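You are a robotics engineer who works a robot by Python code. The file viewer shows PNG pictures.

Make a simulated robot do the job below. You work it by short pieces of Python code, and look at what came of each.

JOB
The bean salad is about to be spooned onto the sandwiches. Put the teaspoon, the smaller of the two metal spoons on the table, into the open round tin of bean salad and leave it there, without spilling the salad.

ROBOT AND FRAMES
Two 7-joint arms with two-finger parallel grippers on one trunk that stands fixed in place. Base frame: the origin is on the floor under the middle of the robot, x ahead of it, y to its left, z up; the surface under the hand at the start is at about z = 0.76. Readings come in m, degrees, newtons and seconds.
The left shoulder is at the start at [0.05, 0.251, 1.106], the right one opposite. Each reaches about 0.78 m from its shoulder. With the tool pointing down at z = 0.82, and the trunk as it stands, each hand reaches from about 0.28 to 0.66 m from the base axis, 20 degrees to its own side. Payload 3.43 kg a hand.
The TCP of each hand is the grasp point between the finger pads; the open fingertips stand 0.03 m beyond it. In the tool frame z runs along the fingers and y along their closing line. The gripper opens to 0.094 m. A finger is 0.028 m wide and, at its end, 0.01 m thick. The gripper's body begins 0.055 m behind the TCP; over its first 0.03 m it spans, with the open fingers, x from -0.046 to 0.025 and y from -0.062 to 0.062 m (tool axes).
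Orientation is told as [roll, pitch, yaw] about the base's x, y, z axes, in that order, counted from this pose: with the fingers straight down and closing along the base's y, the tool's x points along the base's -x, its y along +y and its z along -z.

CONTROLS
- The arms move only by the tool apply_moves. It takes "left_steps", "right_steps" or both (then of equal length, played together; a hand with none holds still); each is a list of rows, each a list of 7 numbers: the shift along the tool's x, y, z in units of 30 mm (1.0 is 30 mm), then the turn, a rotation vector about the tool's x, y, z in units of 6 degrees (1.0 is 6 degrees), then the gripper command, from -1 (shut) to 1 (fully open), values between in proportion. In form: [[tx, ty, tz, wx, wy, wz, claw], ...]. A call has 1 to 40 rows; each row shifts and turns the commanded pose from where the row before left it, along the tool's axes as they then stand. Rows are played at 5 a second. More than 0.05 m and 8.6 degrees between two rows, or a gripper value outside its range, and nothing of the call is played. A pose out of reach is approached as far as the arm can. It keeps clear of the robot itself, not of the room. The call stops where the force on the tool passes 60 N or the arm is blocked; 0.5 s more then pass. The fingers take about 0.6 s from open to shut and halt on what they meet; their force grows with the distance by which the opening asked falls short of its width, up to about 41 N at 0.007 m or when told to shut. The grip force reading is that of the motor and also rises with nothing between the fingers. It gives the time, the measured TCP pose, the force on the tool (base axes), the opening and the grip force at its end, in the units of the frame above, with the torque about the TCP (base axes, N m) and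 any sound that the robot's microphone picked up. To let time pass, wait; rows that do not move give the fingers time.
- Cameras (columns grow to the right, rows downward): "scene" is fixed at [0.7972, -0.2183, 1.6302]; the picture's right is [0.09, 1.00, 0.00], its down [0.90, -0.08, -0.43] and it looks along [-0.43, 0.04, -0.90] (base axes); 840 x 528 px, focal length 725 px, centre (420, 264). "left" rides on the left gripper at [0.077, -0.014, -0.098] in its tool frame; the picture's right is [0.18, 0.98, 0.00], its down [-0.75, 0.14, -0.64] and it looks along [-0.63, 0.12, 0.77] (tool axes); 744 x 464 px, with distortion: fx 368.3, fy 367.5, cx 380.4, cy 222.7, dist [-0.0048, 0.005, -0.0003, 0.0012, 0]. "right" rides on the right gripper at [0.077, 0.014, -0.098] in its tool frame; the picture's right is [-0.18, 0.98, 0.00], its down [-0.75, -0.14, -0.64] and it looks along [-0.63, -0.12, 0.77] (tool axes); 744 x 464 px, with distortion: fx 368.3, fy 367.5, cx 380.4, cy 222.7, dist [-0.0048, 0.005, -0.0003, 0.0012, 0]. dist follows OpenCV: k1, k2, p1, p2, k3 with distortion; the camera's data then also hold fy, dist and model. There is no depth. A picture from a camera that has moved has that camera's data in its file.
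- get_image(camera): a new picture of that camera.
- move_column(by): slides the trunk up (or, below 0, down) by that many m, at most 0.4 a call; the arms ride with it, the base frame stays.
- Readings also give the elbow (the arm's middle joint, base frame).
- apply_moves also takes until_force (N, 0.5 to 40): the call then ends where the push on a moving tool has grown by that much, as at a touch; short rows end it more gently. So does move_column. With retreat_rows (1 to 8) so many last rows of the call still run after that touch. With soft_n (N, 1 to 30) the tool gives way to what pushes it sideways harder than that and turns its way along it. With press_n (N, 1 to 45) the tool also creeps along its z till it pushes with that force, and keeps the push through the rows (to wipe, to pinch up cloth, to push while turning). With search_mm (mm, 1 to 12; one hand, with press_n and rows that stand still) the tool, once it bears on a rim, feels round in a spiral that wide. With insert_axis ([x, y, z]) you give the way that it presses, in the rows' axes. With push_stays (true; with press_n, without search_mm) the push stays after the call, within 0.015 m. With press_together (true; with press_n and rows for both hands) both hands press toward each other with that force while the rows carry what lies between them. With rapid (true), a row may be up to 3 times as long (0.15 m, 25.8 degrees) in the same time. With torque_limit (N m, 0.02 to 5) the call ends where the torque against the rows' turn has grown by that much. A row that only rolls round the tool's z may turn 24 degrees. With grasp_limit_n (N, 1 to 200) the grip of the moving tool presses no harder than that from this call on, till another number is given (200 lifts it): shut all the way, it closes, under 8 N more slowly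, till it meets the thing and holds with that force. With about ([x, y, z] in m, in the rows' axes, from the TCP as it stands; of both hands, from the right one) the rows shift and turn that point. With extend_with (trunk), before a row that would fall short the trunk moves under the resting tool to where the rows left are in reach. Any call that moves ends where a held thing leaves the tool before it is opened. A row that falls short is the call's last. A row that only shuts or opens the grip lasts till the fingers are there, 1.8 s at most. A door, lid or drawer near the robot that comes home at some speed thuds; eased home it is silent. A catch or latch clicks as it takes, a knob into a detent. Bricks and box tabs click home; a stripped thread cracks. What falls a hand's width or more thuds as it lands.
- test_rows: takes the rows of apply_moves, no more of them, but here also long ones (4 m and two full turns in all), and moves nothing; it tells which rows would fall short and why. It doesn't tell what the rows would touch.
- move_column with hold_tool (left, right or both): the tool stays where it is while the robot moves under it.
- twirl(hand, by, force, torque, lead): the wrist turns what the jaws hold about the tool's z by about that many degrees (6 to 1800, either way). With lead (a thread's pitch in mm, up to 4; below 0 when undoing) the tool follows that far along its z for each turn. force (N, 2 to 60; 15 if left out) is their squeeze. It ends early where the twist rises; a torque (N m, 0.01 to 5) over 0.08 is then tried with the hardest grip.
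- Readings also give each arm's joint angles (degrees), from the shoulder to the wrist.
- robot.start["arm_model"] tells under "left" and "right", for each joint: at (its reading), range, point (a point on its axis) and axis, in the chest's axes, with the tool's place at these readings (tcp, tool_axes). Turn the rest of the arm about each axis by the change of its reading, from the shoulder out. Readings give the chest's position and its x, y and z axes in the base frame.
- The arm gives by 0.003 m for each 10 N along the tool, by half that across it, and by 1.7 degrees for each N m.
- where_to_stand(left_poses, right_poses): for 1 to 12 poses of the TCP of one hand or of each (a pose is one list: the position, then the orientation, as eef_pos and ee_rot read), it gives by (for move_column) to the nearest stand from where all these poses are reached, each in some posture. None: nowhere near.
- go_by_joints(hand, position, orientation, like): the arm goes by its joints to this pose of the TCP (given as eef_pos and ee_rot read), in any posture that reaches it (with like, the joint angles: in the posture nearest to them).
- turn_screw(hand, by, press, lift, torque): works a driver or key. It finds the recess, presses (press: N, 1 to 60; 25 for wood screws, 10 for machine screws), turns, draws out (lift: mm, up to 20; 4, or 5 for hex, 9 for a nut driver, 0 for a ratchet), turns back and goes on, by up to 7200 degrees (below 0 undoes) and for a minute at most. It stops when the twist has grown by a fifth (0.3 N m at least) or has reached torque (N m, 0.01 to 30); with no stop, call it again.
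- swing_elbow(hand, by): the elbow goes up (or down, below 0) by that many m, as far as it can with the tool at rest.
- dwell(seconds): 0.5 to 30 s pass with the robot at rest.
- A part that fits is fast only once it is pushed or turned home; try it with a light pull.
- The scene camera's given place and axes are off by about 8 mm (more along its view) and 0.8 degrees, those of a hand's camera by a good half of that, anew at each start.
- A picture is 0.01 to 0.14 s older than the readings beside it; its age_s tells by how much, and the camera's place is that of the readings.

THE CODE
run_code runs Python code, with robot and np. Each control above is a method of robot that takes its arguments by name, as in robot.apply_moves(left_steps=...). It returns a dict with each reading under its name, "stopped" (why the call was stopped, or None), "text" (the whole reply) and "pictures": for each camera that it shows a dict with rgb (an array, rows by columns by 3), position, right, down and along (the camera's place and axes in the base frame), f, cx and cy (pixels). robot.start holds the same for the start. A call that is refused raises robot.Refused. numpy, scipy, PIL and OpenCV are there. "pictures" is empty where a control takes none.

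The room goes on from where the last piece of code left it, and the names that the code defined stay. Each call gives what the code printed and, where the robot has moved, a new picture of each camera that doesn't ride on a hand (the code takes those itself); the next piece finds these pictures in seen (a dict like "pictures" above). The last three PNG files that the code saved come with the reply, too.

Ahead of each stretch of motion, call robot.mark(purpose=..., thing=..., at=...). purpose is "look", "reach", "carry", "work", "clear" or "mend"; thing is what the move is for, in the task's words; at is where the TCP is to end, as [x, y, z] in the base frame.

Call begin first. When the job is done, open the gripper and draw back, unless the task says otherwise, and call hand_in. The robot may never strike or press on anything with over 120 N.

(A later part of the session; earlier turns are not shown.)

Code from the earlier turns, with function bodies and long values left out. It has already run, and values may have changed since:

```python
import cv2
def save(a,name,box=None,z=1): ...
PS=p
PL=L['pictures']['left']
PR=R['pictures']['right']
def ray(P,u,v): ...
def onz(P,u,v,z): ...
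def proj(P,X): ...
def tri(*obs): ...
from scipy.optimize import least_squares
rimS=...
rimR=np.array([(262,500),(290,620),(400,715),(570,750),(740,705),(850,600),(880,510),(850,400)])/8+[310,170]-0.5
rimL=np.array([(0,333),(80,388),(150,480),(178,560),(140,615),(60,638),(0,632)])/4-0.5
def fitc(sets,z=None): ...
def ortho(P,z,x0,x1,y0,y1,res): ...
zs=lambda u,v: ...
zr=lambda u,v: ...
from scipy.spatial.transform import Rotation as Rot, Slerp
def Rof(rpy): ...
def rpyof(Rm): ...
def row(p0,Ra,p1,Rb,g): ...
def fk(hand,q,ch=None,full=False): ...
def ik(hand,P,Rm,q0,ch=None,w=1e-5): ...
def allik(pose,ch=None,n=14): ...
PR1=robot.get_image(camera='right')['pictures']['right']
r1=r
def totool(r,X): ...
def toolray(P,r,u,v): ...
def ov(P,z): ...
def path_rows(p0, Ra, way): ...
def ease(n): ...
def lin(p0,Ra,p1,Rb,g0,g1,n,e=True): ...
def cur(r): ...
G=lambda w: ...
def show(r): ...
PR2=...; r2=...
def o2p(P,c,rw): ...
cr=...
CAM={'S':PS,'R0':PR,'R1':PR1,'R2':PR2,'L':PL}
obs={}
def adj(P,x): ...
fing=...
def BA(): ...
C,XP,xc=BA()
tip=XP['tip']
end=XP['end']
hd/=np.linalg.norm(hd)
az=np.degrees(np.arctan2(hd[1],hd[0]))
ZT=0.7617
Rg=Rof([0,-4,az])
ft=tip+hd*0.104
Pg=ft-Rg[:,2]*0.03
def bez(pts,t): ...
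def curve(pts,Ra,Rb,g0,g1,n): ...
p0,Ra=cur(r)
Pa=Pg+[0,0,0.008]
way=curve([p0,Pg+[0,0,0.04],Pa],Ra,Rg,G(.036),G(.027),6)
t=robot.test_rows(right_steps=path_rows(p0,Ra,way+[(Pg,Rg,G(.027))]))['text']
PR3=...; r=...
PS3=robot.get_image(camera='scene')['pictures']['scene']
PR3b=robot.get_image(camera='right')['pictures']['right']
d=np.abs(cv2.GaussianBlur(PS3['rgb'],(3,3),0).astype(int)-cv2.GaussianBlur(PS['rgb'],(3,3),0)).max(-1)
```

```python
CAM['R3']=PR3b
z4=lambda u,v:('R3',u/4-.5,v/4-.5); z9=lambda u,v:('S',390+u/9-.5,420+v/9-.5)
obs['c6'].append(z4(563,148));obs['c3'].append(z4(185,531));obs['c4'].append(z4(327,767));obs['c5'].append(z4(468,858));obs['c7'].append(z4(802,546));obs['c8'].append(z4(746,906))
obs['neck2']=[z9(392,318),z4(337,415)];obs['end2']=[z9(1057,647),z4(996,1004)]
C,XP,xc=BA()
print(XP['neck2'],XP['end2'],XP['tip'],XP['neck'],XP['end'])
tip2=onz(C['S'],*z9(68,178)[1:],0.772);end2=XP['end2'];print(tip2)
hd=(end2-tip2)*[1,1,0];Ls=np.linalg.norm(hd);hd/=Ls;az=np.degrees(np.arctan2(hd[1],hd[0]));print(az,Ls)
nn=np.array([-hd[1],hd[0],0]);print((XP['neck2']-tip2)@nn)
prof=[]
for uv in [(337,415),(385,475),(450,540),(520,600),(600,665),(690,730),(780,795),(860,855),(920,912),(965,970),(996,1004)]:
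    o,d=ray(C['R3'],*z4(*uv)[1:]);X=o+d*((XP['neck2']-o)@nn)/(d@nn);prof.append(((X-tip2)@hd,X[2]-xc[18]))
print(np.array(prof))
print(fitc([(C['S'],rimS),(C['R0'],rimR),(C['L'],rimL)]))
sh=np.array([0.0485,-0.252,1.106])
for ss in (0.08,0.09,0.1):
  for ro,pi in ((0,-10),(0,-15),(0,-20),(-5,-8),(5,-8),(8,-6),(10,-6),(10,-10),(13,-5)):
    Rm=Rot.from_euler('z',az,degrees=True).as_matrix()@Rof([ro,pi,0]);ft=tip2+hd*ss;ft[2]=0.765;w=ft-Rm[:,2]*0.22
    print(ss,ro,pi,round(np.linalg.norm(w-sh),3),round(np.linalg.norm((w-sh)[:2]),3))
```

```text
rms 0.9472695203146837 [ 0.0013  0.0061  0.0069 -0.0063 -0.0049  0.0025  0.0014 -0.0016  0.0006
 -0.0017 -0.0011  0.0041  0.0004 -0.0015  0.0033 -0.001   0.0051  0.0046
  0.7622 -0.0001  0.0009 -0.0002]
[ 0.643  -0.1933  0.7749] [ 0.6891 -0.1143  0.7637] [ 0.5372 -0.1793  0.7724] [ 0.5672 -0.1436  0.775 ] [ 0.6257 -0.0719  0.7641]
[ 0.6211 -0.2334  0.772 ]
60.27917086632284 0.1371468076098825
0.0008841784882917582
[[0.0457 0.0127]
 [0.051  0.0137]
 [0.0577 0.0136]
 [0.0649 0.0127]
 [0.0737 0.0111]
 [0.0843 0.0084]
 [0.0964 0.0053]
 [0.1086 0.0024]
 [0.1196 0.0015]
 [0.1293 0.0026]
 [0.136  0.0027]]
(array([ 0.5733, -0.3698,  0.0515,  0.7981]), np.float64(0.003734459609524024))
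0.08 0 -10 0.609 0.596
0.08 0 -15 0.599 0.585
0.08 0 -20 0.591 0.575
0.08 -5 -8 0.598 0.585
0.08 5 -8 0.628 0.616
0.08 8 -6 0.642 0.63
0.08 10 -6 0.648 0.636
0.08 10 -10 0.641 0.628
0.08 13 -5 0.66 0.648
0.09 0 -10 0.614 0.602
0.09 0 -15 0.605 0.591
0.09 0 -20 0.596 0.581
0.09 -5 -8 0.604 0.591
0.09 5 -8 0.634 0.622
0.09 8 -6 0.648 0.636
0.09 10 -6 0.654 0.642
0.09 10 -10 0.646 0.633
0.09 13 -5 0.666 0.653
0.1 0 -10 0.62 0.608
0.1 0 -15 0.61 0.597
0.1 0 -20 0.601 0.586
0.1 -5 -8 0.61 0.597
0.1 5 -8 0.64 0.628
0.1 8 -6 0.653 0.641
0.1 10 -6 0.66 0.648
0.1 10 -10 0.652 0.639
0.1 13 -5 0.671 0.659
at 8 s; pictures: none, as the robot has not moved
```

```python
def BA2():
    names=list(obs);X0=np.array([tri(*[(CAM[c],u,v) for c,u,v in obs[n]])[0] for n in names])
    RK=[k for k in CAM if k[0]=='R'];n0=22+6*len(RK)
    def base(x): return {k:adj(P,x[{'S':0,'R':6,'L':12}[k[0]]:][:6]) for k,P in CAM.items()}
    def cams(x):
        C=base(x)
        for i,k in enumerate(RK): C[k]=adj(C[k],x[22+6*i:28+6*i])
        return C
    def f(x):
        C=cams(x);C0=base(x);X=x[n0:].reshape(-1,3);res=[x[:3]/[.005,.005,.008],x[3:6]/np.radians(.5),x[6:9]/.003,x[9:12]/np.radians(.3),x[12:15]/.003,x[15:18]/np.radians(.4),x[19:22]/[.001,.0015,.0007]]
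        res.append((x[22:n0].reshape(-1,6)/([.0006]*3+[np.radians(.15)]*3)).ravel())
        for n,Xi in zip(names,X):
            for c,u,v in obs[n]: res.append((proj(C[c],Xi)-[u,v])/0.6)
            if n[0]=='c' and n[1].isdigit(): res.append([(Xi[2]-x[18]-0.001)/0.0005])
        for c,rr,uv,sg in fing:
            pp,Rm=cur(rr);W=pp+Rm@[sg[0]*(0.0135+x[19]),sg[1]*(rr['right_grip_width']/2+x[20]),0.03+x[21]]
            res.append((proj(C0[c],W)-(np.array(uv)/2-.5))/1.0)
        return np.concatenate(res)
    R_=least_squares(f,np.r_[np.zeros(18),0.765,np.zeros(n0-19),X0.ravel()],x_scale=0.001)
    x=R_.x;print('rms',np.sqrt(np.mean(R_.fun**2)),x[:22]);print(x[22:n0].reshape(-1,6));return cams(x),dict(zip(names,x[n0:].reshape(-1,3))),x
C,XP,xc=BA2()
for n in obs: print(n,XP[n],[(c,(proj(C[c],XP[n])-[u,v]).round(1).tolist()) for c,u,v in obs[n]])
tip2=onz(C['S'],*z9(68,178)[1:],0.772);end2=XP['end2'];hd=(end2-XP['neck2'])*[1,1,0];hd/=np.linalg.norm(hd);az=np.degrees(np.arctan2(hd[1],hd[0]));print(tip2,az)
def Rz(a): return Rot.from_euler('z',a,degrees=True).as_matrix()
p0,Ra=cur(r)
for ro,pi in ((-7,-7),(-8.5,-7.5),(-9,-8),(-10,-8),(-10,-9),(-11,-10)):
    Rm=Rz(az)@Rof([ro,pi,0]);ft=XP['neck2']+hd*(0.073-0.0457);ft[2]=0.768;w=ft-Rm[:,2]*0.22;P=ft-Rm[:,2]*.03
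    print(ro,pi,round(np.linalg.norm(w-sh),4),robot.test_rows(right_steps=path_rows(p0,Ra,[(P+[0,0,.025],Rm,0),(P,Rm,0)]))['text'])
```

```text
rms 0.394076959886942 [ 0.0004  0.0051  0.0004 -0.0082 -0.0045  0.0017  0.0017 -0.0016  0.
 -0.0025 -0.0027  0.0005  0.0014 -0.001   0.0016 -0.0005  0.0061  0.0042
  0.7602 -0.0001  0.001  -0.0002]
[[-0.0001  0.0001  0.     -0.001  -0.0016  0.0011]
 [-0.0001  0.0001 -0.     -0.0006  0.0001 -0.0005]
 [-0.0002 -0.0005 -0.0001  0.0022 -0.0007  0.0007]
 [ 0.0004  0.0003  0.     -0.0015  0.001  -0.0009]]
c0 [ 0.6175 -0.2127  0.7612] [('S', [0.0, -0.1]), ('R1', [-0.0, -0.1]), ('R2', [-0.1, 0.0]), ('R0', [-0.0, -0.0]), ('L', [0.3, 0.1])]
c1 [ 0.6461 -0.2269  0.7613] [('S', [-0.2, 0.1]), ('R1', [-0.0, -0.2]), ('R2', [0.1, -0.0]), ('R0', [-0.0, 0.2]), ('L', [0.2, 0.1])]
c2 [ 0.6544 -0.1978  0.7612] [('S', [0.1, 0.1]), ('R1', [-0.0, -0.1]), ('R2', [-0.0, -0.0]), ('R0', [0.0, -0.0])]
c3 [ 0.6795 -0.2061  0.7612] [('S', [0.2, -0.1]), ('R1', [-0.2, -0.3]), ('R2', [-0.1, -0.2]), ('R0', [-0.1, -0.2]), ('R3', [0.0, 0.3])]
c4 [ 0.704  -0.189   0.7612] [('S', [0.1, 0.0]), ('R1', [-0.1, -0.1]), ('R2', [0.1, 0.0]), ('R0', [-0.2, 0.1]), ('R3', [0.0, -0.0])]
c5 [ 0.7092 -0.1732  0.7611] [('S', [-0.1, 0.1]), ('R1', [0.3, 0.1]), ('R2', [0.1, -0.1]), ('R0', [0.1, -0.0]), ('R3', [-0.2, 0.1])]
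c6 [ 0.6182 -0.1884  0.7612] [('S', [-0.1, -0.2]), ('R1', [-0.1, 0.1]), ('R2', [-0.2, 0.3]), ('R3', [0.2, -0.2])]
c7 [ 0.6423 -0.1589  0.7612] [('S', [0.2, -0.1]), ('R1', [-0.2, 0.2]), ('R2', [0.0, -0.2]), ('R3', [-0.0, 0.0])]
c8 [ 0.6961 -0.1446  0.7611] [('S', [0.0, -0.2]), ('R1', [0.1, 0.1]), ('R2', [-0.3, -0.1]), ('R3', [0.1, 0.1])]
c9 [ 0.6674 -0.2258  0.7611] [('S', [0.1, -0.1]), ('R1', [-0.1, -0.1]), ('R2', [0.1, 0.0]), ('R0', [-0.1, 0.2])]
cube [ 0.5984 -0.371   0.7917] [('S', [-0.2, 0.0]), ('R0', [0.2, -0.1])]
olive [ 0.5929 -0.4023  0.792 ] [('S', [0.1, 0.0]), ('R0', [-0.2, 0.0])]
bean [ 0.5786 -0.4127  0.789 ] [('S', [0.3, 0.0]), ('R0', [-0.3, 0.1])]
bean2 [ 0.5977 -0.3564  0.7896] [('S', [-0.1, 0.0]), ('R0', [0.1, -0.0])]
orange [ 0.5919 -0.3857  0.79  ] [('S', [0.1, 0.0]), ('R0', [-0.1, 0.0])]
b3 [ 0.6097 -0.3863  0.7887] [('S', [0.0, 0.0]), ('R0', [-0.0, 0.0])]
tongtip [ 0.3256 -0.4334  0.7764] [('S', [-0.3, -0.0]), ('R0', [0.2, -0.1])]
ring [ 0.4792 -0.2066  0.7745] [('S', [-0.0, -0.0]), ('L', [0.0, 0.0])]
tip [ 0.5383 -0.1796  0.7706] [('S', [-0.2, -0.2]), ('R1', [-0.2, 0.4]), ('L', [0.0, -0.5])]
neck [ 0.5683 -0.1436  0.7716] [('S', [-0.3, 0.1]), ('R1', [0.1, 0.1]), ('R2', [0.1, -0.0])]
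end [ 0.6273 -0.0711  0.7613] [('S', [0.4, 0.0]), ('R1', [-0.0, -0.2]), ('R2', [0.1, -0.2]), ('L', [-0.3, 0.6])]
cloth [0.6882 0.0042 0.7598] [('S', [-0.4, 0.4]), ('R1', [0.5, 0.1]), ('R2', [0.1, 0.2]), ('L', [-0.1, -0.2])]
neck2 [ 0.6452 -0.1935  0.7735] [('S', [0.3, 0.1]), ('R3', [-0.1, -0.1])]
end2 [ 0.6915 -0.1131  0.7627] [('S', [-0.2, 0.0]), ('R3', [0.1, 0.0])]
[ 0.6234 -0.2341  0.772 ] 60.07192109279756
-7 -7 0.5909 every row is in reach
-8.5 -7.5 0.5856 every row is in reach
-9 -8 0.5832 every row is in reach
-10 -8 0.5804 every row is in reach
-10 -9 0.5783 every row is in reach
-11 -10 0.5736 every row is in reach
at 8 s; pictures: scene
```

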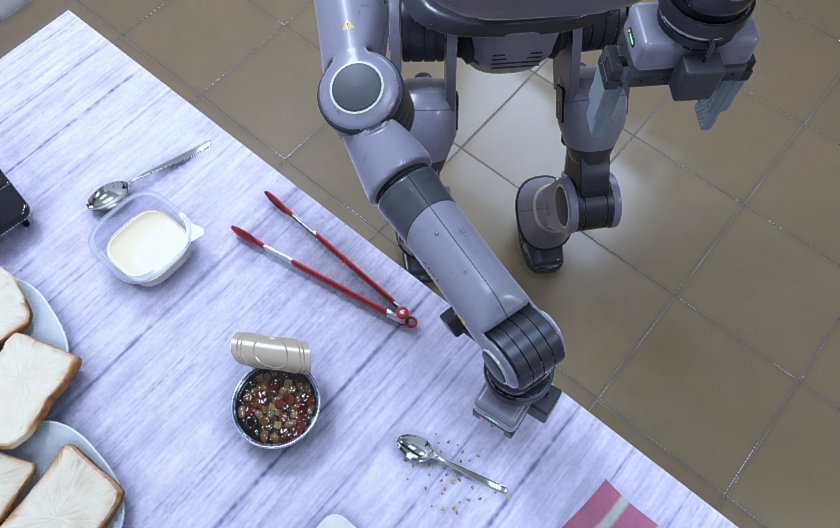

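```python
ZT=0.7602
Rg=Rz(az)@Rof([-9.5,-8.5,0])
hp=XP['neck2']+hd*(0.073-0.0457);hp[2]=ZT+0.0095   # point of the handle between the pads
zc=ZT+0.0055
ft=hp+Rg[:,2]*(zc-hp[2])/Rg[2,2];Pg=ft-Rg[:,2]*0.03;print(Pg,rpyof(Rg),np.linalg.norm(ft-Rg[:,2]*.22-sh))
Pa=Pg-Rg[:,2]*0.022
p0,Ra=cur(r)
way=curve([p0,p0+[0.008,-0.01,0.033],Pa-Rg[:,2]*0.018,Pa],Ra,Rg,G(.027),G(.022),7)
for P,Rm,g in way: print(P,min((P+Rm@[x,y,.03])[2] for x in(-.014,.014) for y in(-.023,.023))-ZT)
t=robot.test_rows(right_steps=path_rows(p0,Ra,way+[(Pg,Rg,G(.022))]))['text'];print(t)
if 'short' not in t:
    robot.mark(purpose='reach',thing='teaspoon',at=Pg.tolist())
    r=robot.apply_moves(right_steps=path_rows(p0,Ra,way));show(r)
    PR4=robot.get_image(camera='right')['pictures']['right'];r4=r
    save(PR4['rgb'],'r.png',z=2)
```

```text
[ 0.6532 -0.171   0.795 ] [-9.5    -8.5    60.0719] 0.5821219096969023
[ 0.6053 -0.1044  0.8105] 0.019058186989837633
[ 0.6118 -0.1149  0.82  ] 0.02782806172008978
[ 0.6215 -0.131   0.8265] 0.033571635743347206
[ 0.6322 -0.1488  0.8284] 0.03469970755709362
[ 0.6411 -0.163   0.826 ] 0.03161347269643022
[ 0.6465 -0.1704  0.8211] 0.02621617462839687
[ 0.6485 -0.1719  0.8164] 0.021136216460811763
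every row is in reach
clock: 10.2
right_eef_pos: [0.6478, -0.1718, 0.8167]
right_ee_rot: [-9.7, -8.5, 59.9]
right_contact_force: [-0.5, 0.2, -0.4]
right_wrist_torque: [0.0, 0.02, 0.0]
right_grip_width: 0.0235
right_grasp_force: 0.0
right_joint angles: [76.9, 9.4, -81.3, 34.1, 74.1, -70.6, -34.0]
right_elbow: [0.3376, -0.2819, 1.041]
right joints allow a turn about the tool's z of: [210.0, -130.0]
chest position: [-0.0015, -0.0009, 1.1056] None
at 10 s; pictures: scene, r.png
```

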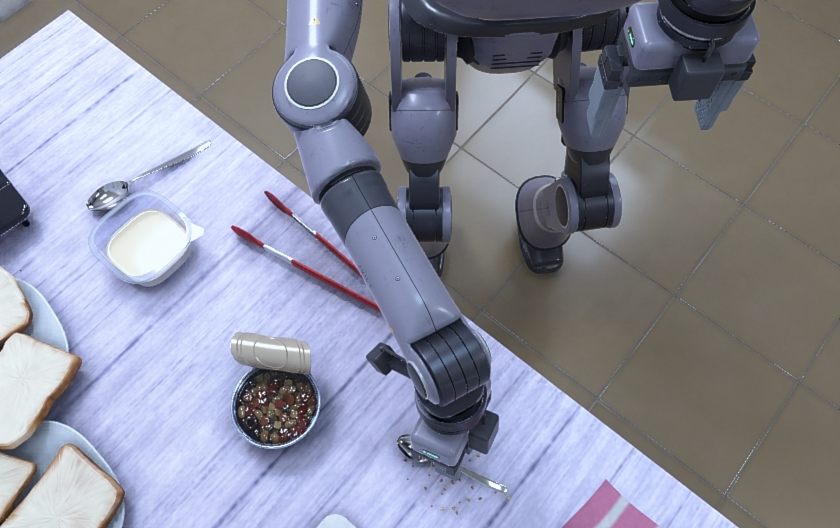

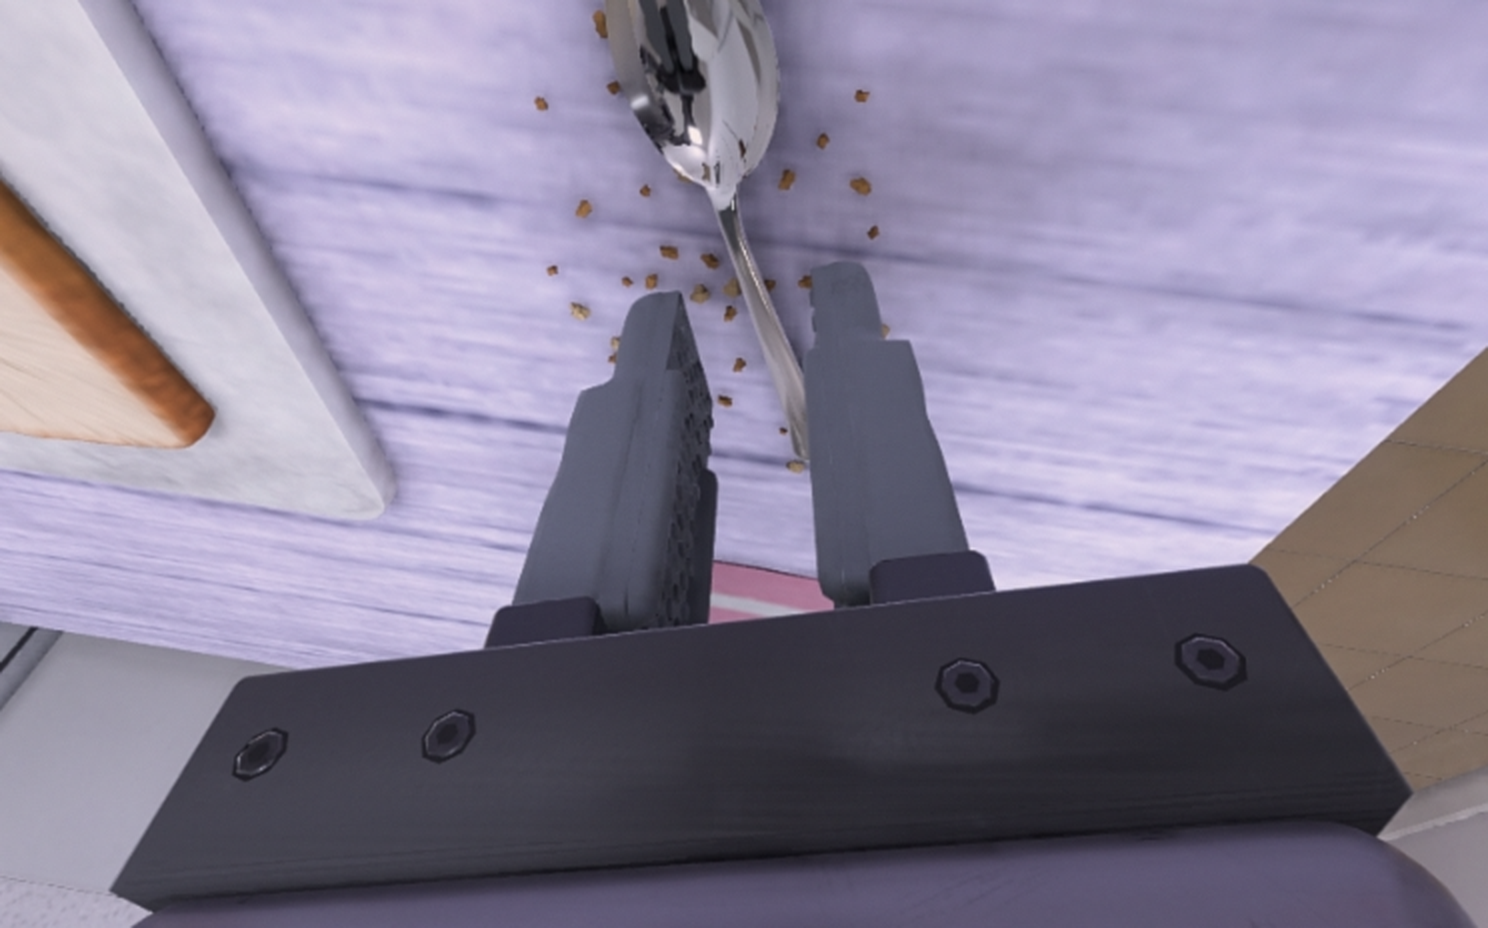

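```python
C4=adj(PR4,xc[6:12])
print(proj(C4,XP['neck2'])*2+1,proj(C4,XP['c3'])*2+1,proj(C4,XP['c6'])*2+1,proj(C4,XP['c8'])*2+1)
for uv,h in [((722,192),.013),((735,240),.013),((756,295),.010),((775,342),.007),((793,390),.003)]:
    X=onz(C4,uv[0]/2-.5,uv[1]/2-.5,ZT+h);print(X,totool(r4,X),Rg.T@(X-Pg))
```

```text
[722.1982 201.7059] [580.9203 215.1562] [858.0086 103.3818] [722.7654 405.9213]
[ 0.644  -0.1949  0.7732] [ 0.0281 -0.0014  0.0406] [ 0.0283 -0.0009  0.0182]
[ 0.6493 -0.1858  0.7732] [ 0.0177 -0.0012  0.0421] [ 0.0179 -0.0007  0.0197]
[ 0.657  -0.1718  0.7702] [ 0.0023 -0.      0.0474] [0.0025 0.0004 0.0249]
[ 0.6647 -0.1575  0.7672] [-0.0133  0.0015  0.0525] [-0.0131  0.0018  0.0301]
[ 0.6745 -0.14    0.7632] [-0.0326  0.0029  0.0593] [-0.0324  0.0031  0.0369]
at 10 s; pictures: none, as the robot has not moved
```

```python
Pg=Pg+Rg[:,1]*0.0005
Rg=Rg@Rz(-3.2)
p0,Ra=cur(r)
robot.mark(purpose='reach',thing='teaspoon',at=Pg.tolist())
r=robot.apply_moves(right_steps=path_rows(p0,Ra,lin(p0,Ra,Pg,Rg,G(.022),G(.018),5,e=False)),until_force=3);show(r)
PR5=robot.get_image(camera='right')['pictures']['right'];r5=r
save(PR5['rgb'],'r.png',(230,0,530,320),4)
```

```text
clock: 11.8
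right_eef_pos: [0.6537, -0.1697, 0.7946]
right_ee_rot: [-9.8, -8.0, 63.3]
right_contact_force: [-0.2, 0.1, -0.1]
right_wrist_torque: [0.0, -0.01, 0.02]
right_grip_width: 0.0174
right_grasp_force: 0.1
right_joint angles: [75.5, 4.2, -80.2, 23.3, 74.8, -67.6, -43.1]
right_elbow: [0.3407, -0.255, 1.0346]
right joints allow a turn about the tool's z of: [210.0, -130.0]
chest position: [-0.0015, -0.0008, 1.1056] None
at 12 s; pictures: scene, r.png
```

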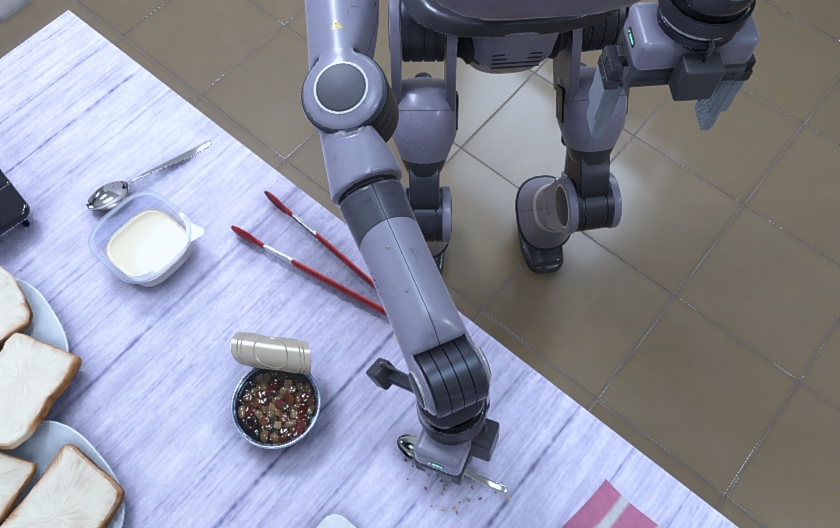

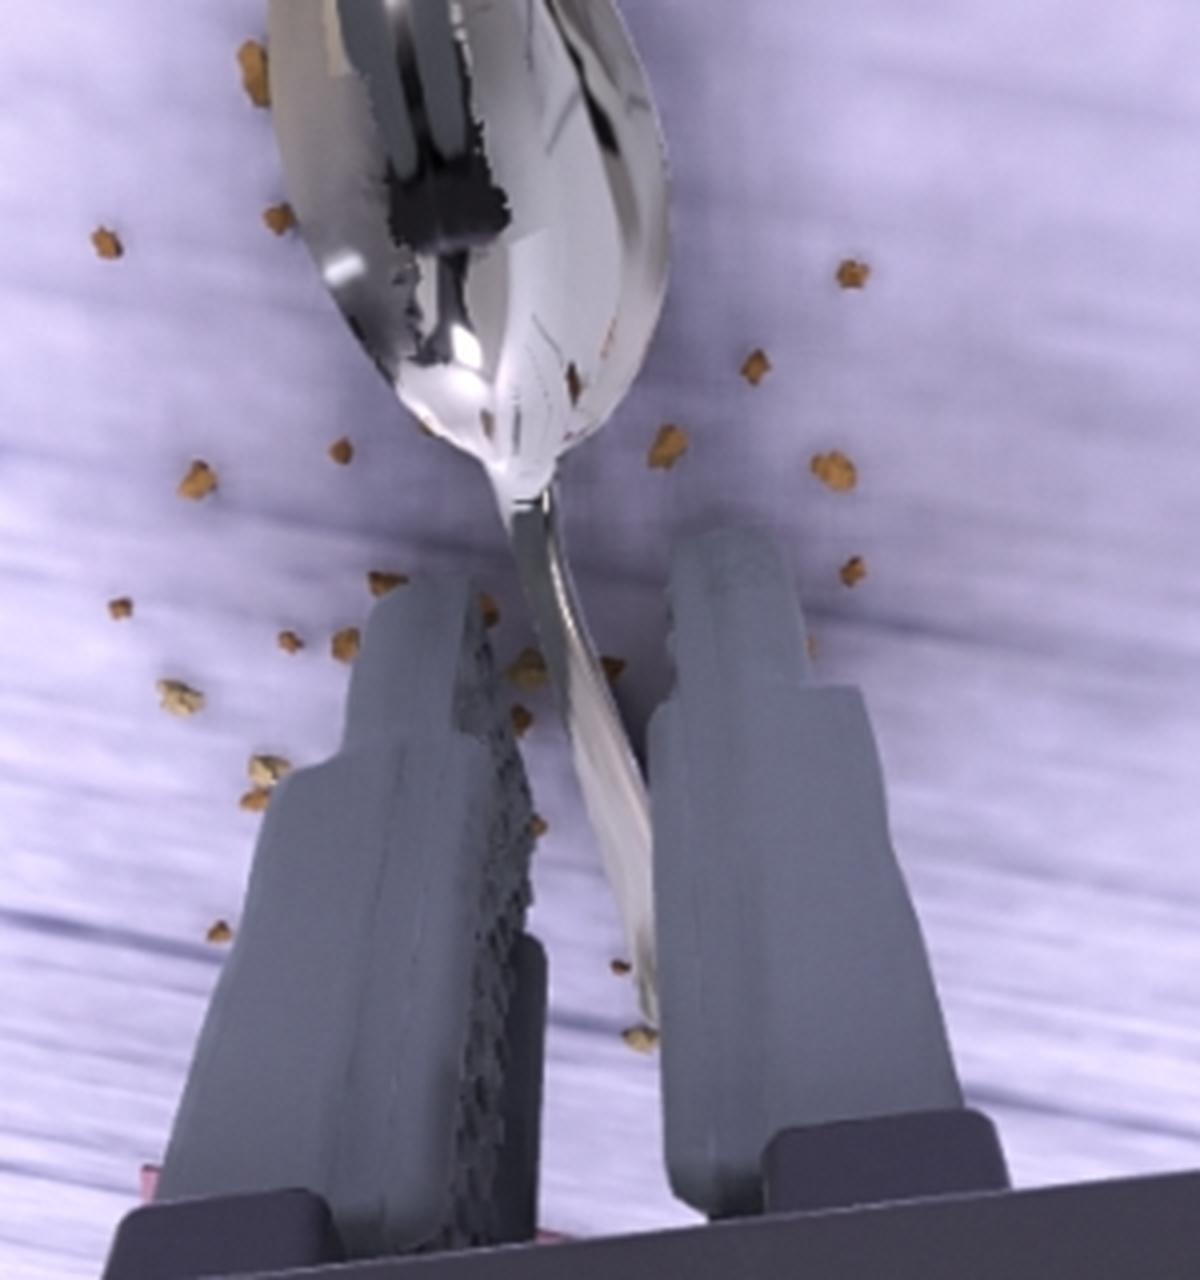

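```python
CAM['R4']=PR4;CAM['R5']=PR5
z5=lambda u,v:('R5',230+u/4-.5,v/4-.5);z2=lambda u,v:('R4',u/2-.5,v/2-.5)
for n,a,b in [('c3',(584,208),(198,480)),('c6',(862,96),(852,274)),('c8',(725,400),None),('c4',(579,311),(180,697)),('c9',(541,103),(107,243))]:
    obs[n].append(z2(*a))
    if b: obs[n].append(z5(*b))
obs['neck2']+= [z2(722,189),z5(521,462)]
C,XP,xc=BA2();print(XP['neck2'],XP['end2'])
print(totool(r5,XP['neck2']),totool(r5,XP['end2']))
print(fitc([(C['S'],rimS),(C['R0'],rimR),(C['L'],rimL)]))
```

```text
rms 0.4463819243949753 [-0.0001  0.0057  0.0002 -0.008  -0.0039  0.0018  0.0017 -0.0016  0.0005
 -0.0021 -0.0027  0.0012  0.0016 -0.0011  0.0018 -0.0003  0.0063  0.0046
  0.7592 -0.0001  0.0009 -0.0001]
[[-0.0001  0.      0.     -0.0006 -0.0017  0.0009]
 [-0.0001  0.0001 -0.     -0.0003 -0.     -0.0006]
 [-0.0002 -0.0006 -0.      0.0027 -0.0007  0.0008]
 [ 0.0005 -0.     -0.     -0.0018  0.001  -0.0003]
 [-0.0005  0.0006  0.0001 -0.0018 -0.0009 -0.001 ]
 [ 0.0003 -0.0001 -0.0001  0.001   0.0006  0.0009]]
[ 0.6462 -0.1941  0.7709] [ 0.6918 -0.113   0.7617]
[ 0.0282 -0.0008  0.0203] [-0.0626 -0.0013  0.0429]
(array([ 0.575 , -0.3718,  0.052 ,  0.7957]), np.float64(0.0030863918379014713))
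at 12 s; pictures: none, as the robot has not moved
```

```python
p0,Ra=cur(r);Pc=p0+[0,0,-0.0009]
robot.mark(purpose='reach',thing='teaspoon',at=Pc.tolist())
r=robot.apply_moves(right_steps=path_rows(p0,Ra,[(p0,Ra,-1),(p0+[0,0,-.0004],Ra,-1),(Pc,Ra,-1),(Pc,Ra,-1)][1:]),grasp_limit_n=25);show(r)
PR6=robot.get_image(camera='right')['pictures']['right'];r6=r
save(PR6['rgb'],'r.png',(230,0,530,320),4)
```

```text
clock: 13.3
right_eef_pos: [0.6539, -0.1709, 0.7937]
right_ee_rot: [-9.8, -8.0, 63.3]
right_contact_force: [-0.2, -1.2, 2.4]
right_wrist_torque: [-0.01, 0.01, 0.05]
right_grip_width: 0.0056
right_grasp_force: 25.3
right_joint angles: [75.4, 4.2, -80.2, 23.3, 74.7, -67.5, -43.1]
right_elbow: [0.3389, -0.2537, 1.0337]
right joints allow a turn about the tool's z of: [210.0, -130.0]
chest position: [-0.0017, -0.0008, 1.1057] None
at 13 s; pictures: scene, r.png
```

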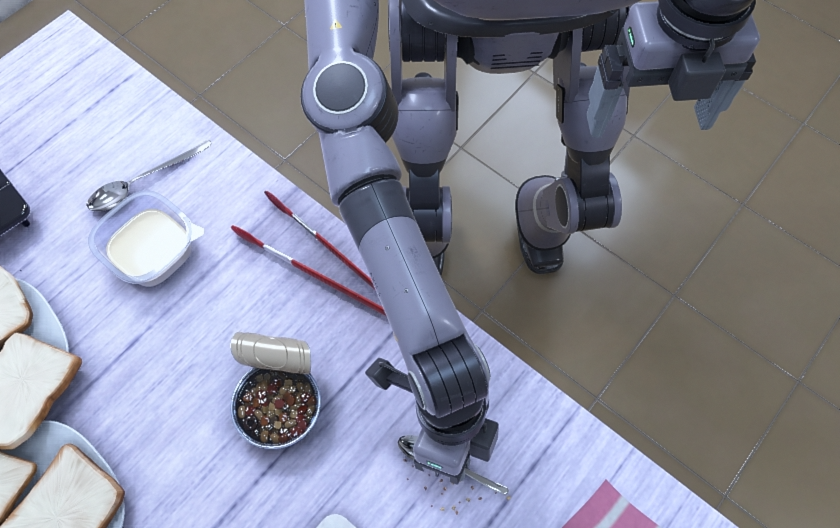

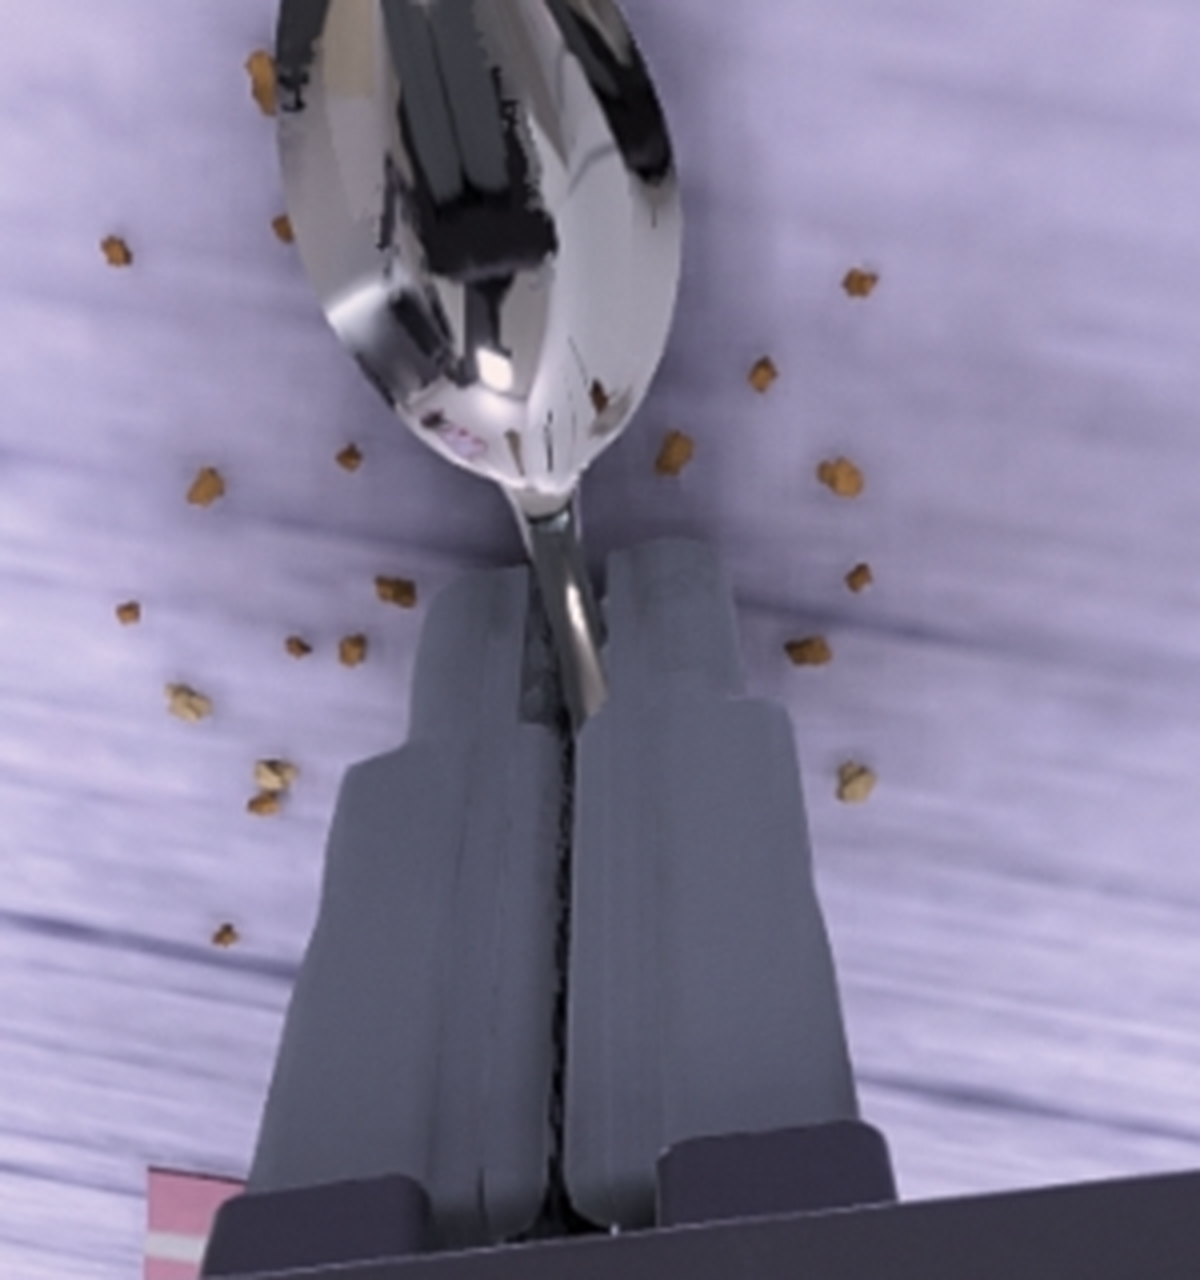

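```python
TC=np.array([0.575,-0.3715,0.796]);AZ=70;hv=Rz(AZ)[:,0]
Rp=Rof([0,-26,AZ])
SP={'tip':[0.075,0,0.015],'b1':[0.062,0,0.025],'b0':[0.051,0,0.029],'neck':[0.028,0,0.02],'near':[0.014,0,0.03],'far':[-0.014,0,0.03],'heel':[-0.045,0,0.043],'end':[-0.063,0,0.044]}
Ph=TC+hv*0.0228;Ph[2]=0.866
p0,Ra=cur(r)
pts=[p0,p0+[-0.008,-0.003,0.085],Ph+[0.012,0.035,0.055],Ph]
sl=Slerp([0,1],Rot.from_matrix([Ra,Rp]))
way=[(bez(pts,t),sl(3*t*t-2*t**3).as_matrix(),-1) for t in np.clip(ease(13),0,1)]
for P,Rm,g in way:
    b=P+Rm@SP['b1'];print(P,b,round(np.linalg.norm((b-TC)[:2]),3))
t=robot.test_rows(right_steps=path_rows(p0,Ra,way+[(Ph-[0,0,.05],Rp,-1),(Ph-[0,0,.04]+hv*.01,Rof([0,-8,AZ]),-1)]))['text'];print(t)
if 'short' not in t:
    robot.mark(purpose='carry',thing='teaspoon',at=(Ph-[0,0,.03]).tolist())
    r=robot.apply_moves(right_steps=path_rows(p0,Ra,way));show(r)
    PR7=robot.get_image(camera='right')['pictures']['right'];r7=r
    PL7=robot.get_image(camera='left')['pictures']['left']
    save(PR7['rgb'],'r.png',z=2);save(PL7['rgb'],'l.png',(0,50,180,230),5)
```

```text
[ 0.6525 -0.1722  0.8054] [ 0.6303 -0.2259  0.7722] 0.156
[ 0.6499 -0.1765  0.8199] [ 0.6279 -0.2299  0.7862] 0.151
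[ 0.6457 -0.1849  0.8357] [ 0.6241 -0.2379  0.8011] 0.142
[ 0.6399 -0.1982  0.8516] [ 0.619  -0.2503  0.8154] 0.129
[ 0.6326 -0.2159  0.866 ] [ 0.6126 -0.2669  0.8277] 0.111
[ 0.6242 -0.2371  0.8777] [ 0.6052 -0.2867  0.8371] 0.09
[ 0.6154 -0.2601  0.886 ] [ 0.5975 -0.308   0.843 ] 0.067
[ 0.6069 -0.283   0.8902] [ 0.5898 -0.3292  0.845 ] 0.045
[ 0.5992 -0.304   0.8903] [ 0.5828 -0.3486  0.8432] 0.024
[ 0.5928 -0.3217  0.8868] [ 0.577  -0.3651  0.8384] 0.007
[ 0.588  -0.3352  0.8806] [ 0.5725 -0.3778  0.8314] 0.007
[ 0.5847 -0.3445  0.8731] [ 0.5694 -0.3866  0.8235] 0.016
[ 0.5828 -0.3501  0.866 ] [ 0.5675 -0.3921  0.8164] 0.022
every row is in reach
clock: 16.4
right_eef_pos: [0.5836, -0.3484, 0.8648]
right_ee_rot: [-0.1, -25.8, 70.1]
right_contact_force: [0.0, -0.1, -0.3]
right_wrist_torque: [0.01, -0.01, -0.02]
right_grip_width: 0.0056
right_grasp_force: 24.9
right_joint angles: [70.4, 43.9, -64.9, 54.4, 95.3, -79.2, -64.8]
right_elbow: [0.265, -0.4472, 1.0386]
right joints allow a turn about the tool's z of: [240.0, -100.0]
chest position: [-0.0016, -0.0008, 1.1062] None
at 16 s; pictures: scene, r.png, l.png
```

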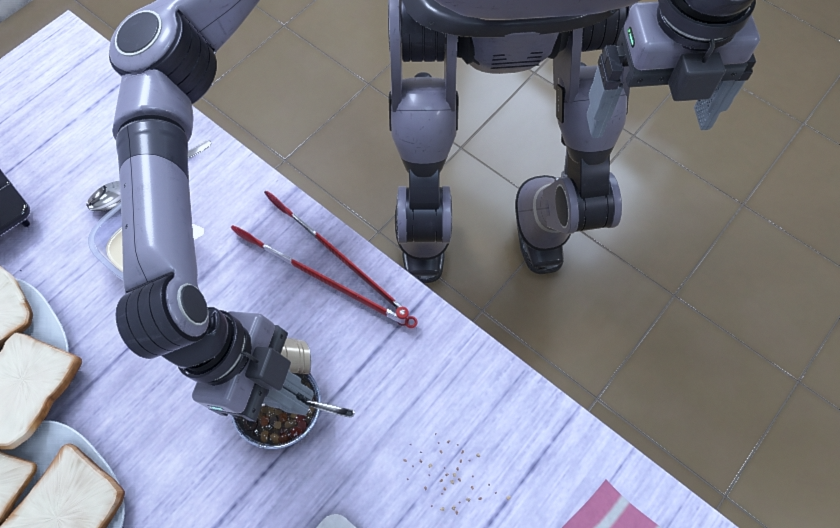

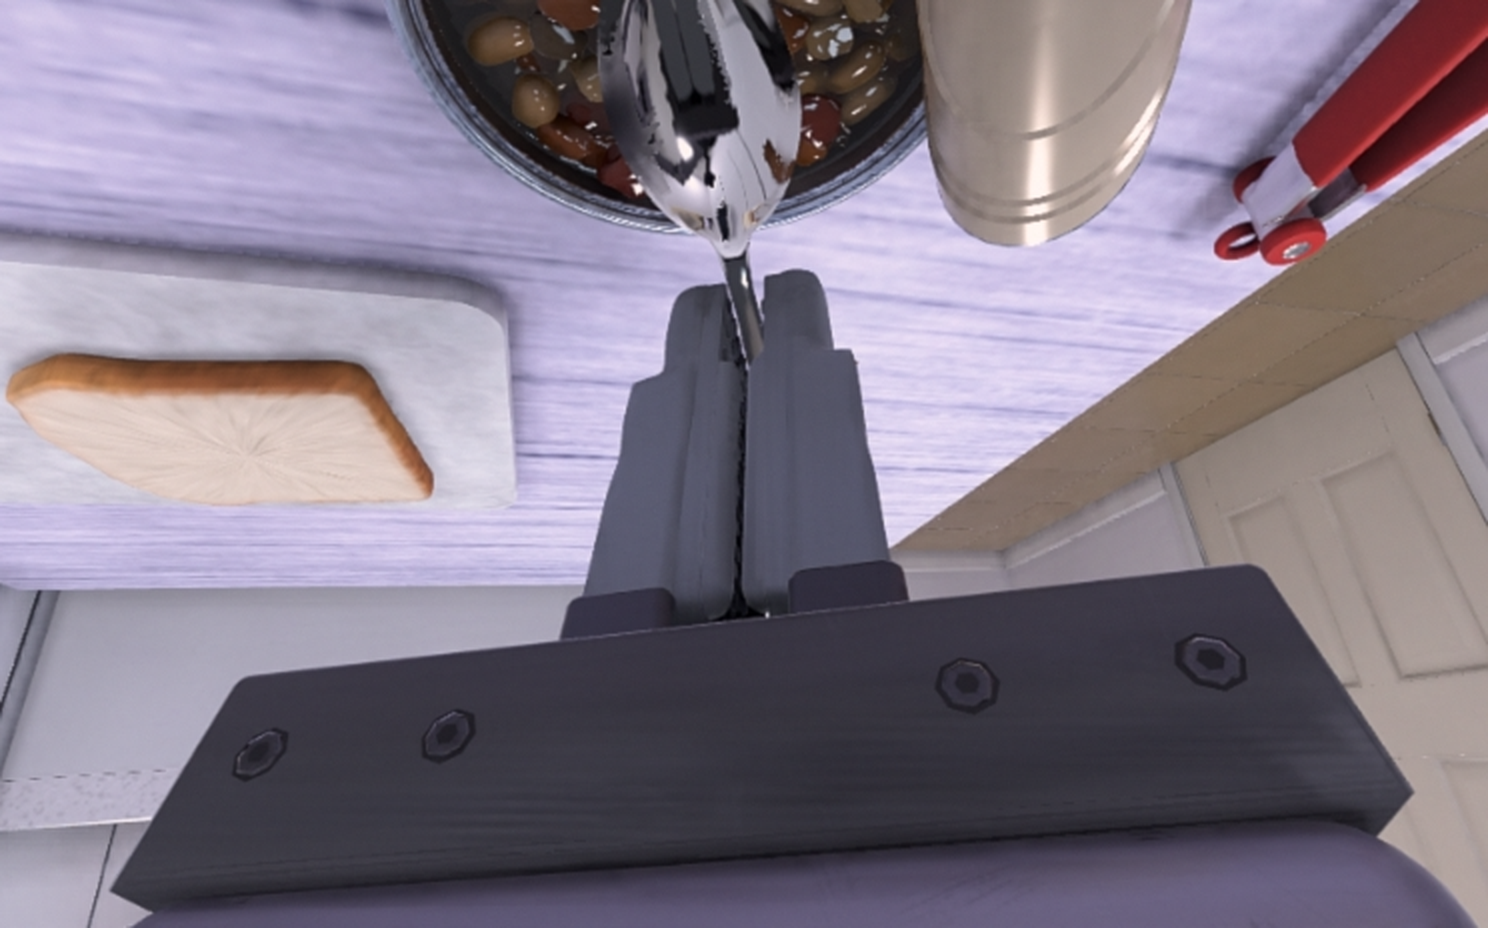

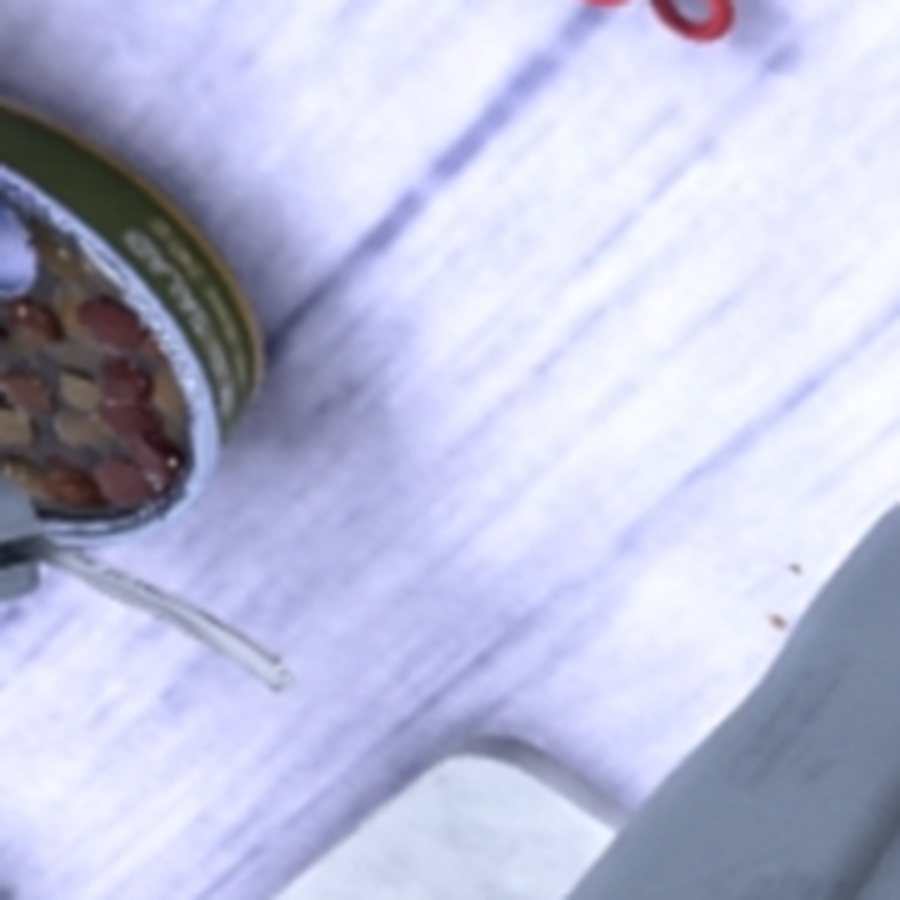

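```python
C7=adj(PR7,xc[6:12]);PS7=seen['scene']
rim7=np.array([(386,0),(405,65),(450,135),(520,188),(600,222),(660,233),(800,221),(870,188),(922,145)])/2-.5
for z in(0.792,0.796,0.80):print(z,fitc([(C7,rim7)],z))
print(fitc([(C['S'],rimS),(C['R0'],rimR),(C['L'],rimL),(C7,rim7)]))
print(fitc([(C['S'],rimS),(C7,rim7)]))
print('ring',proj(C7,XP['ring'])*2+1)
E,e=tri((C['S'],354,414),(C['L'],288/5-.5,50+682/5-.5));print(E,e,totool(r7,E))
for c,uv in((C['S'],(354,414)),(C['L'],(288/5-.5,50+682/5-.5))):
    o,d=toolray(c,r7,*uv);print(o+d*(0-o[1])/d[1],o+d*(-0.063-o[0])/d[0])
save(np.hstack([PR6['rgb'][0:200,280:440],PR7['rgb'][0:200,280:440]]),'r.png',z=4)
save(PS7['rgb'],'a.png',(220,330,370,460),7)
```

```text
0.792 (array([ 0.5765, -0.3685,  0.0549,  0.8   ]), np.float64(0.0013420909461191663))
0.796 (array([ 0.575 , -0.371 ,  0.0531,  0.8   ]), np.float64(0.0012992985735588644))
0.8 (array([ 0.5735, -0.3736,  0.0514,  0.8   ]), np.float64(0.001256506139723057))
(array([ 0.5747, -0.3714,  0.0522,  0.7966]), np.float64(0.003014290437190391))
(array([ 0.5752, -0.3713,  0.052 ,  0.7973]), np.float64(0.0013412501855725734))
ring [1241.9651  238.0151]
[ 0.6099 -0.2774  0.855 ] [np.float64(0.0007391046174164762), np.float64(0.0007391046174163777)] [-0.0639 -0.0005  0.0417]
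[-0.0626  0.      0.0449] [-0.063  -0.0002  0.0443]
[-0.0636  0.      0.0412] [-0.063  -0.0007  0.0415]
at 16 s; pictures: r.png, a.png
```

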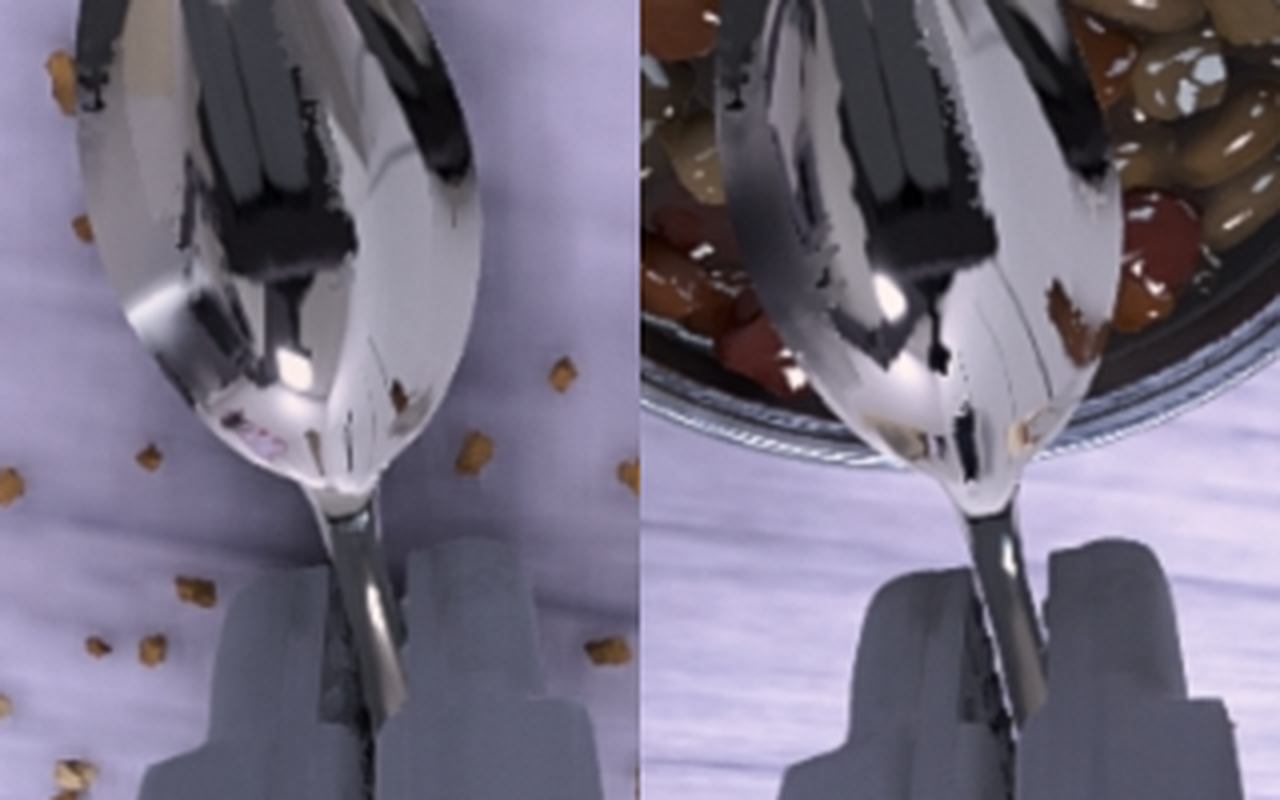

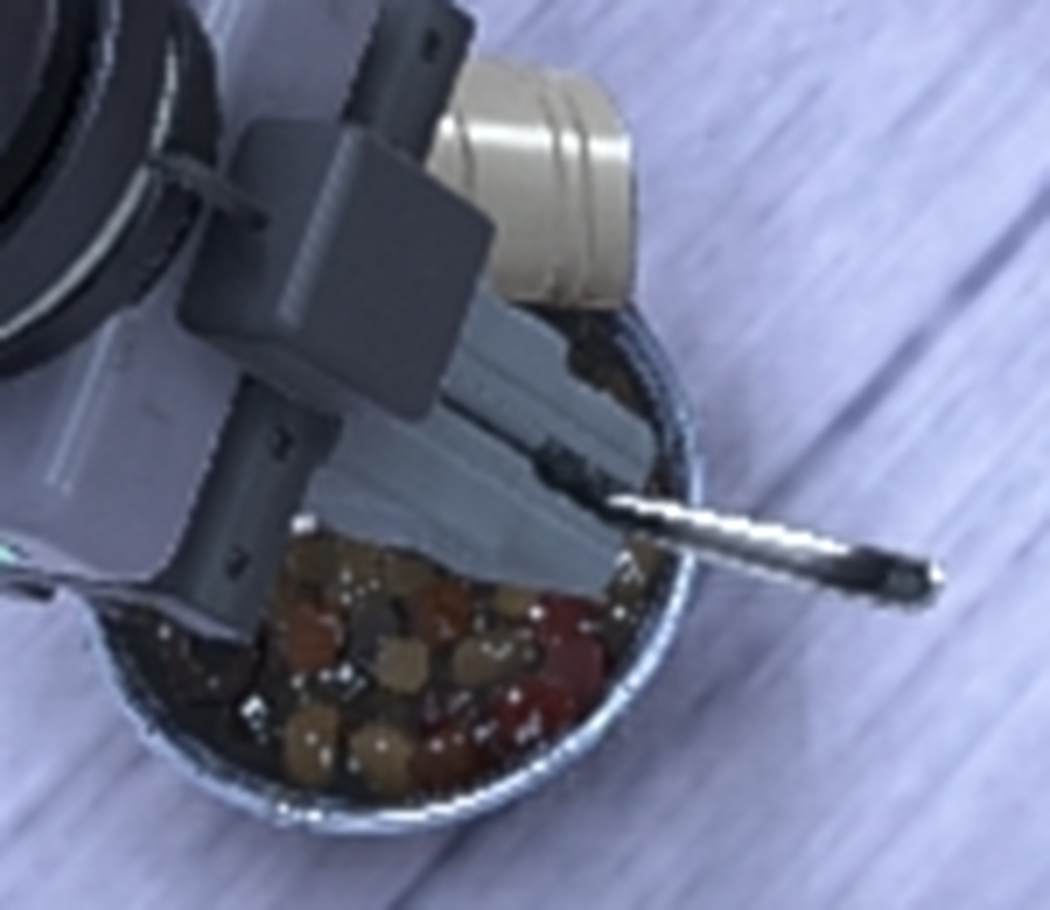

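```python
p0,Ra=cur(r)
zs_=list(np.linspace(p0[2],0.845,5)[1:])+list(np.arange(0.8435,0.8205,-0.0015))
way=[(np.array([Ph[0],Ph[1]+0.0005,z]),Rp,-1) for z in zs_]
robot.mark(purpose='carry',thing='teaspoon',at=[float(Ph[0]),float(Ph[1]),0.83])
r=robot.apply_moves(right_steps=path_rows(p0,Ra,way),until_force=1.5);show(r)
PR8=robot.get_image(camera='right')['pictures']['right'];r8=r
PL8=robot.get_image(camera='left')['pictures']['left']
save(PR8['rgb'],'r.png',z=2);save(PL8['rgb'],'l.png',(0,50,180,230),5)
```

```text
clock: 20.8
right_eef_pos: [0.5809, -0.3525, 0.8229]
right_ee_rot: [0.0, -26.1, 70.1]
right_contact_force: [0.1, -0.3, -0.4]
right_wrist_torque: [0.01, -0.02, 0.0]
right_grip_width: 0.0055
right_grasp_force: 23.9
right_joint angles: [67.1, 42.8, -66.6, 51.0, 96.9, -74.8, -68.9]
right_elbow: [0.267, -0.44, 1.0212]
right joints allow a turn about the tool's z of: [240.0, -100.0]
chest position: [-0.0015, -0.0008, 1.1056] None
at 21 s; pictures: scene, r.png, l.png
```

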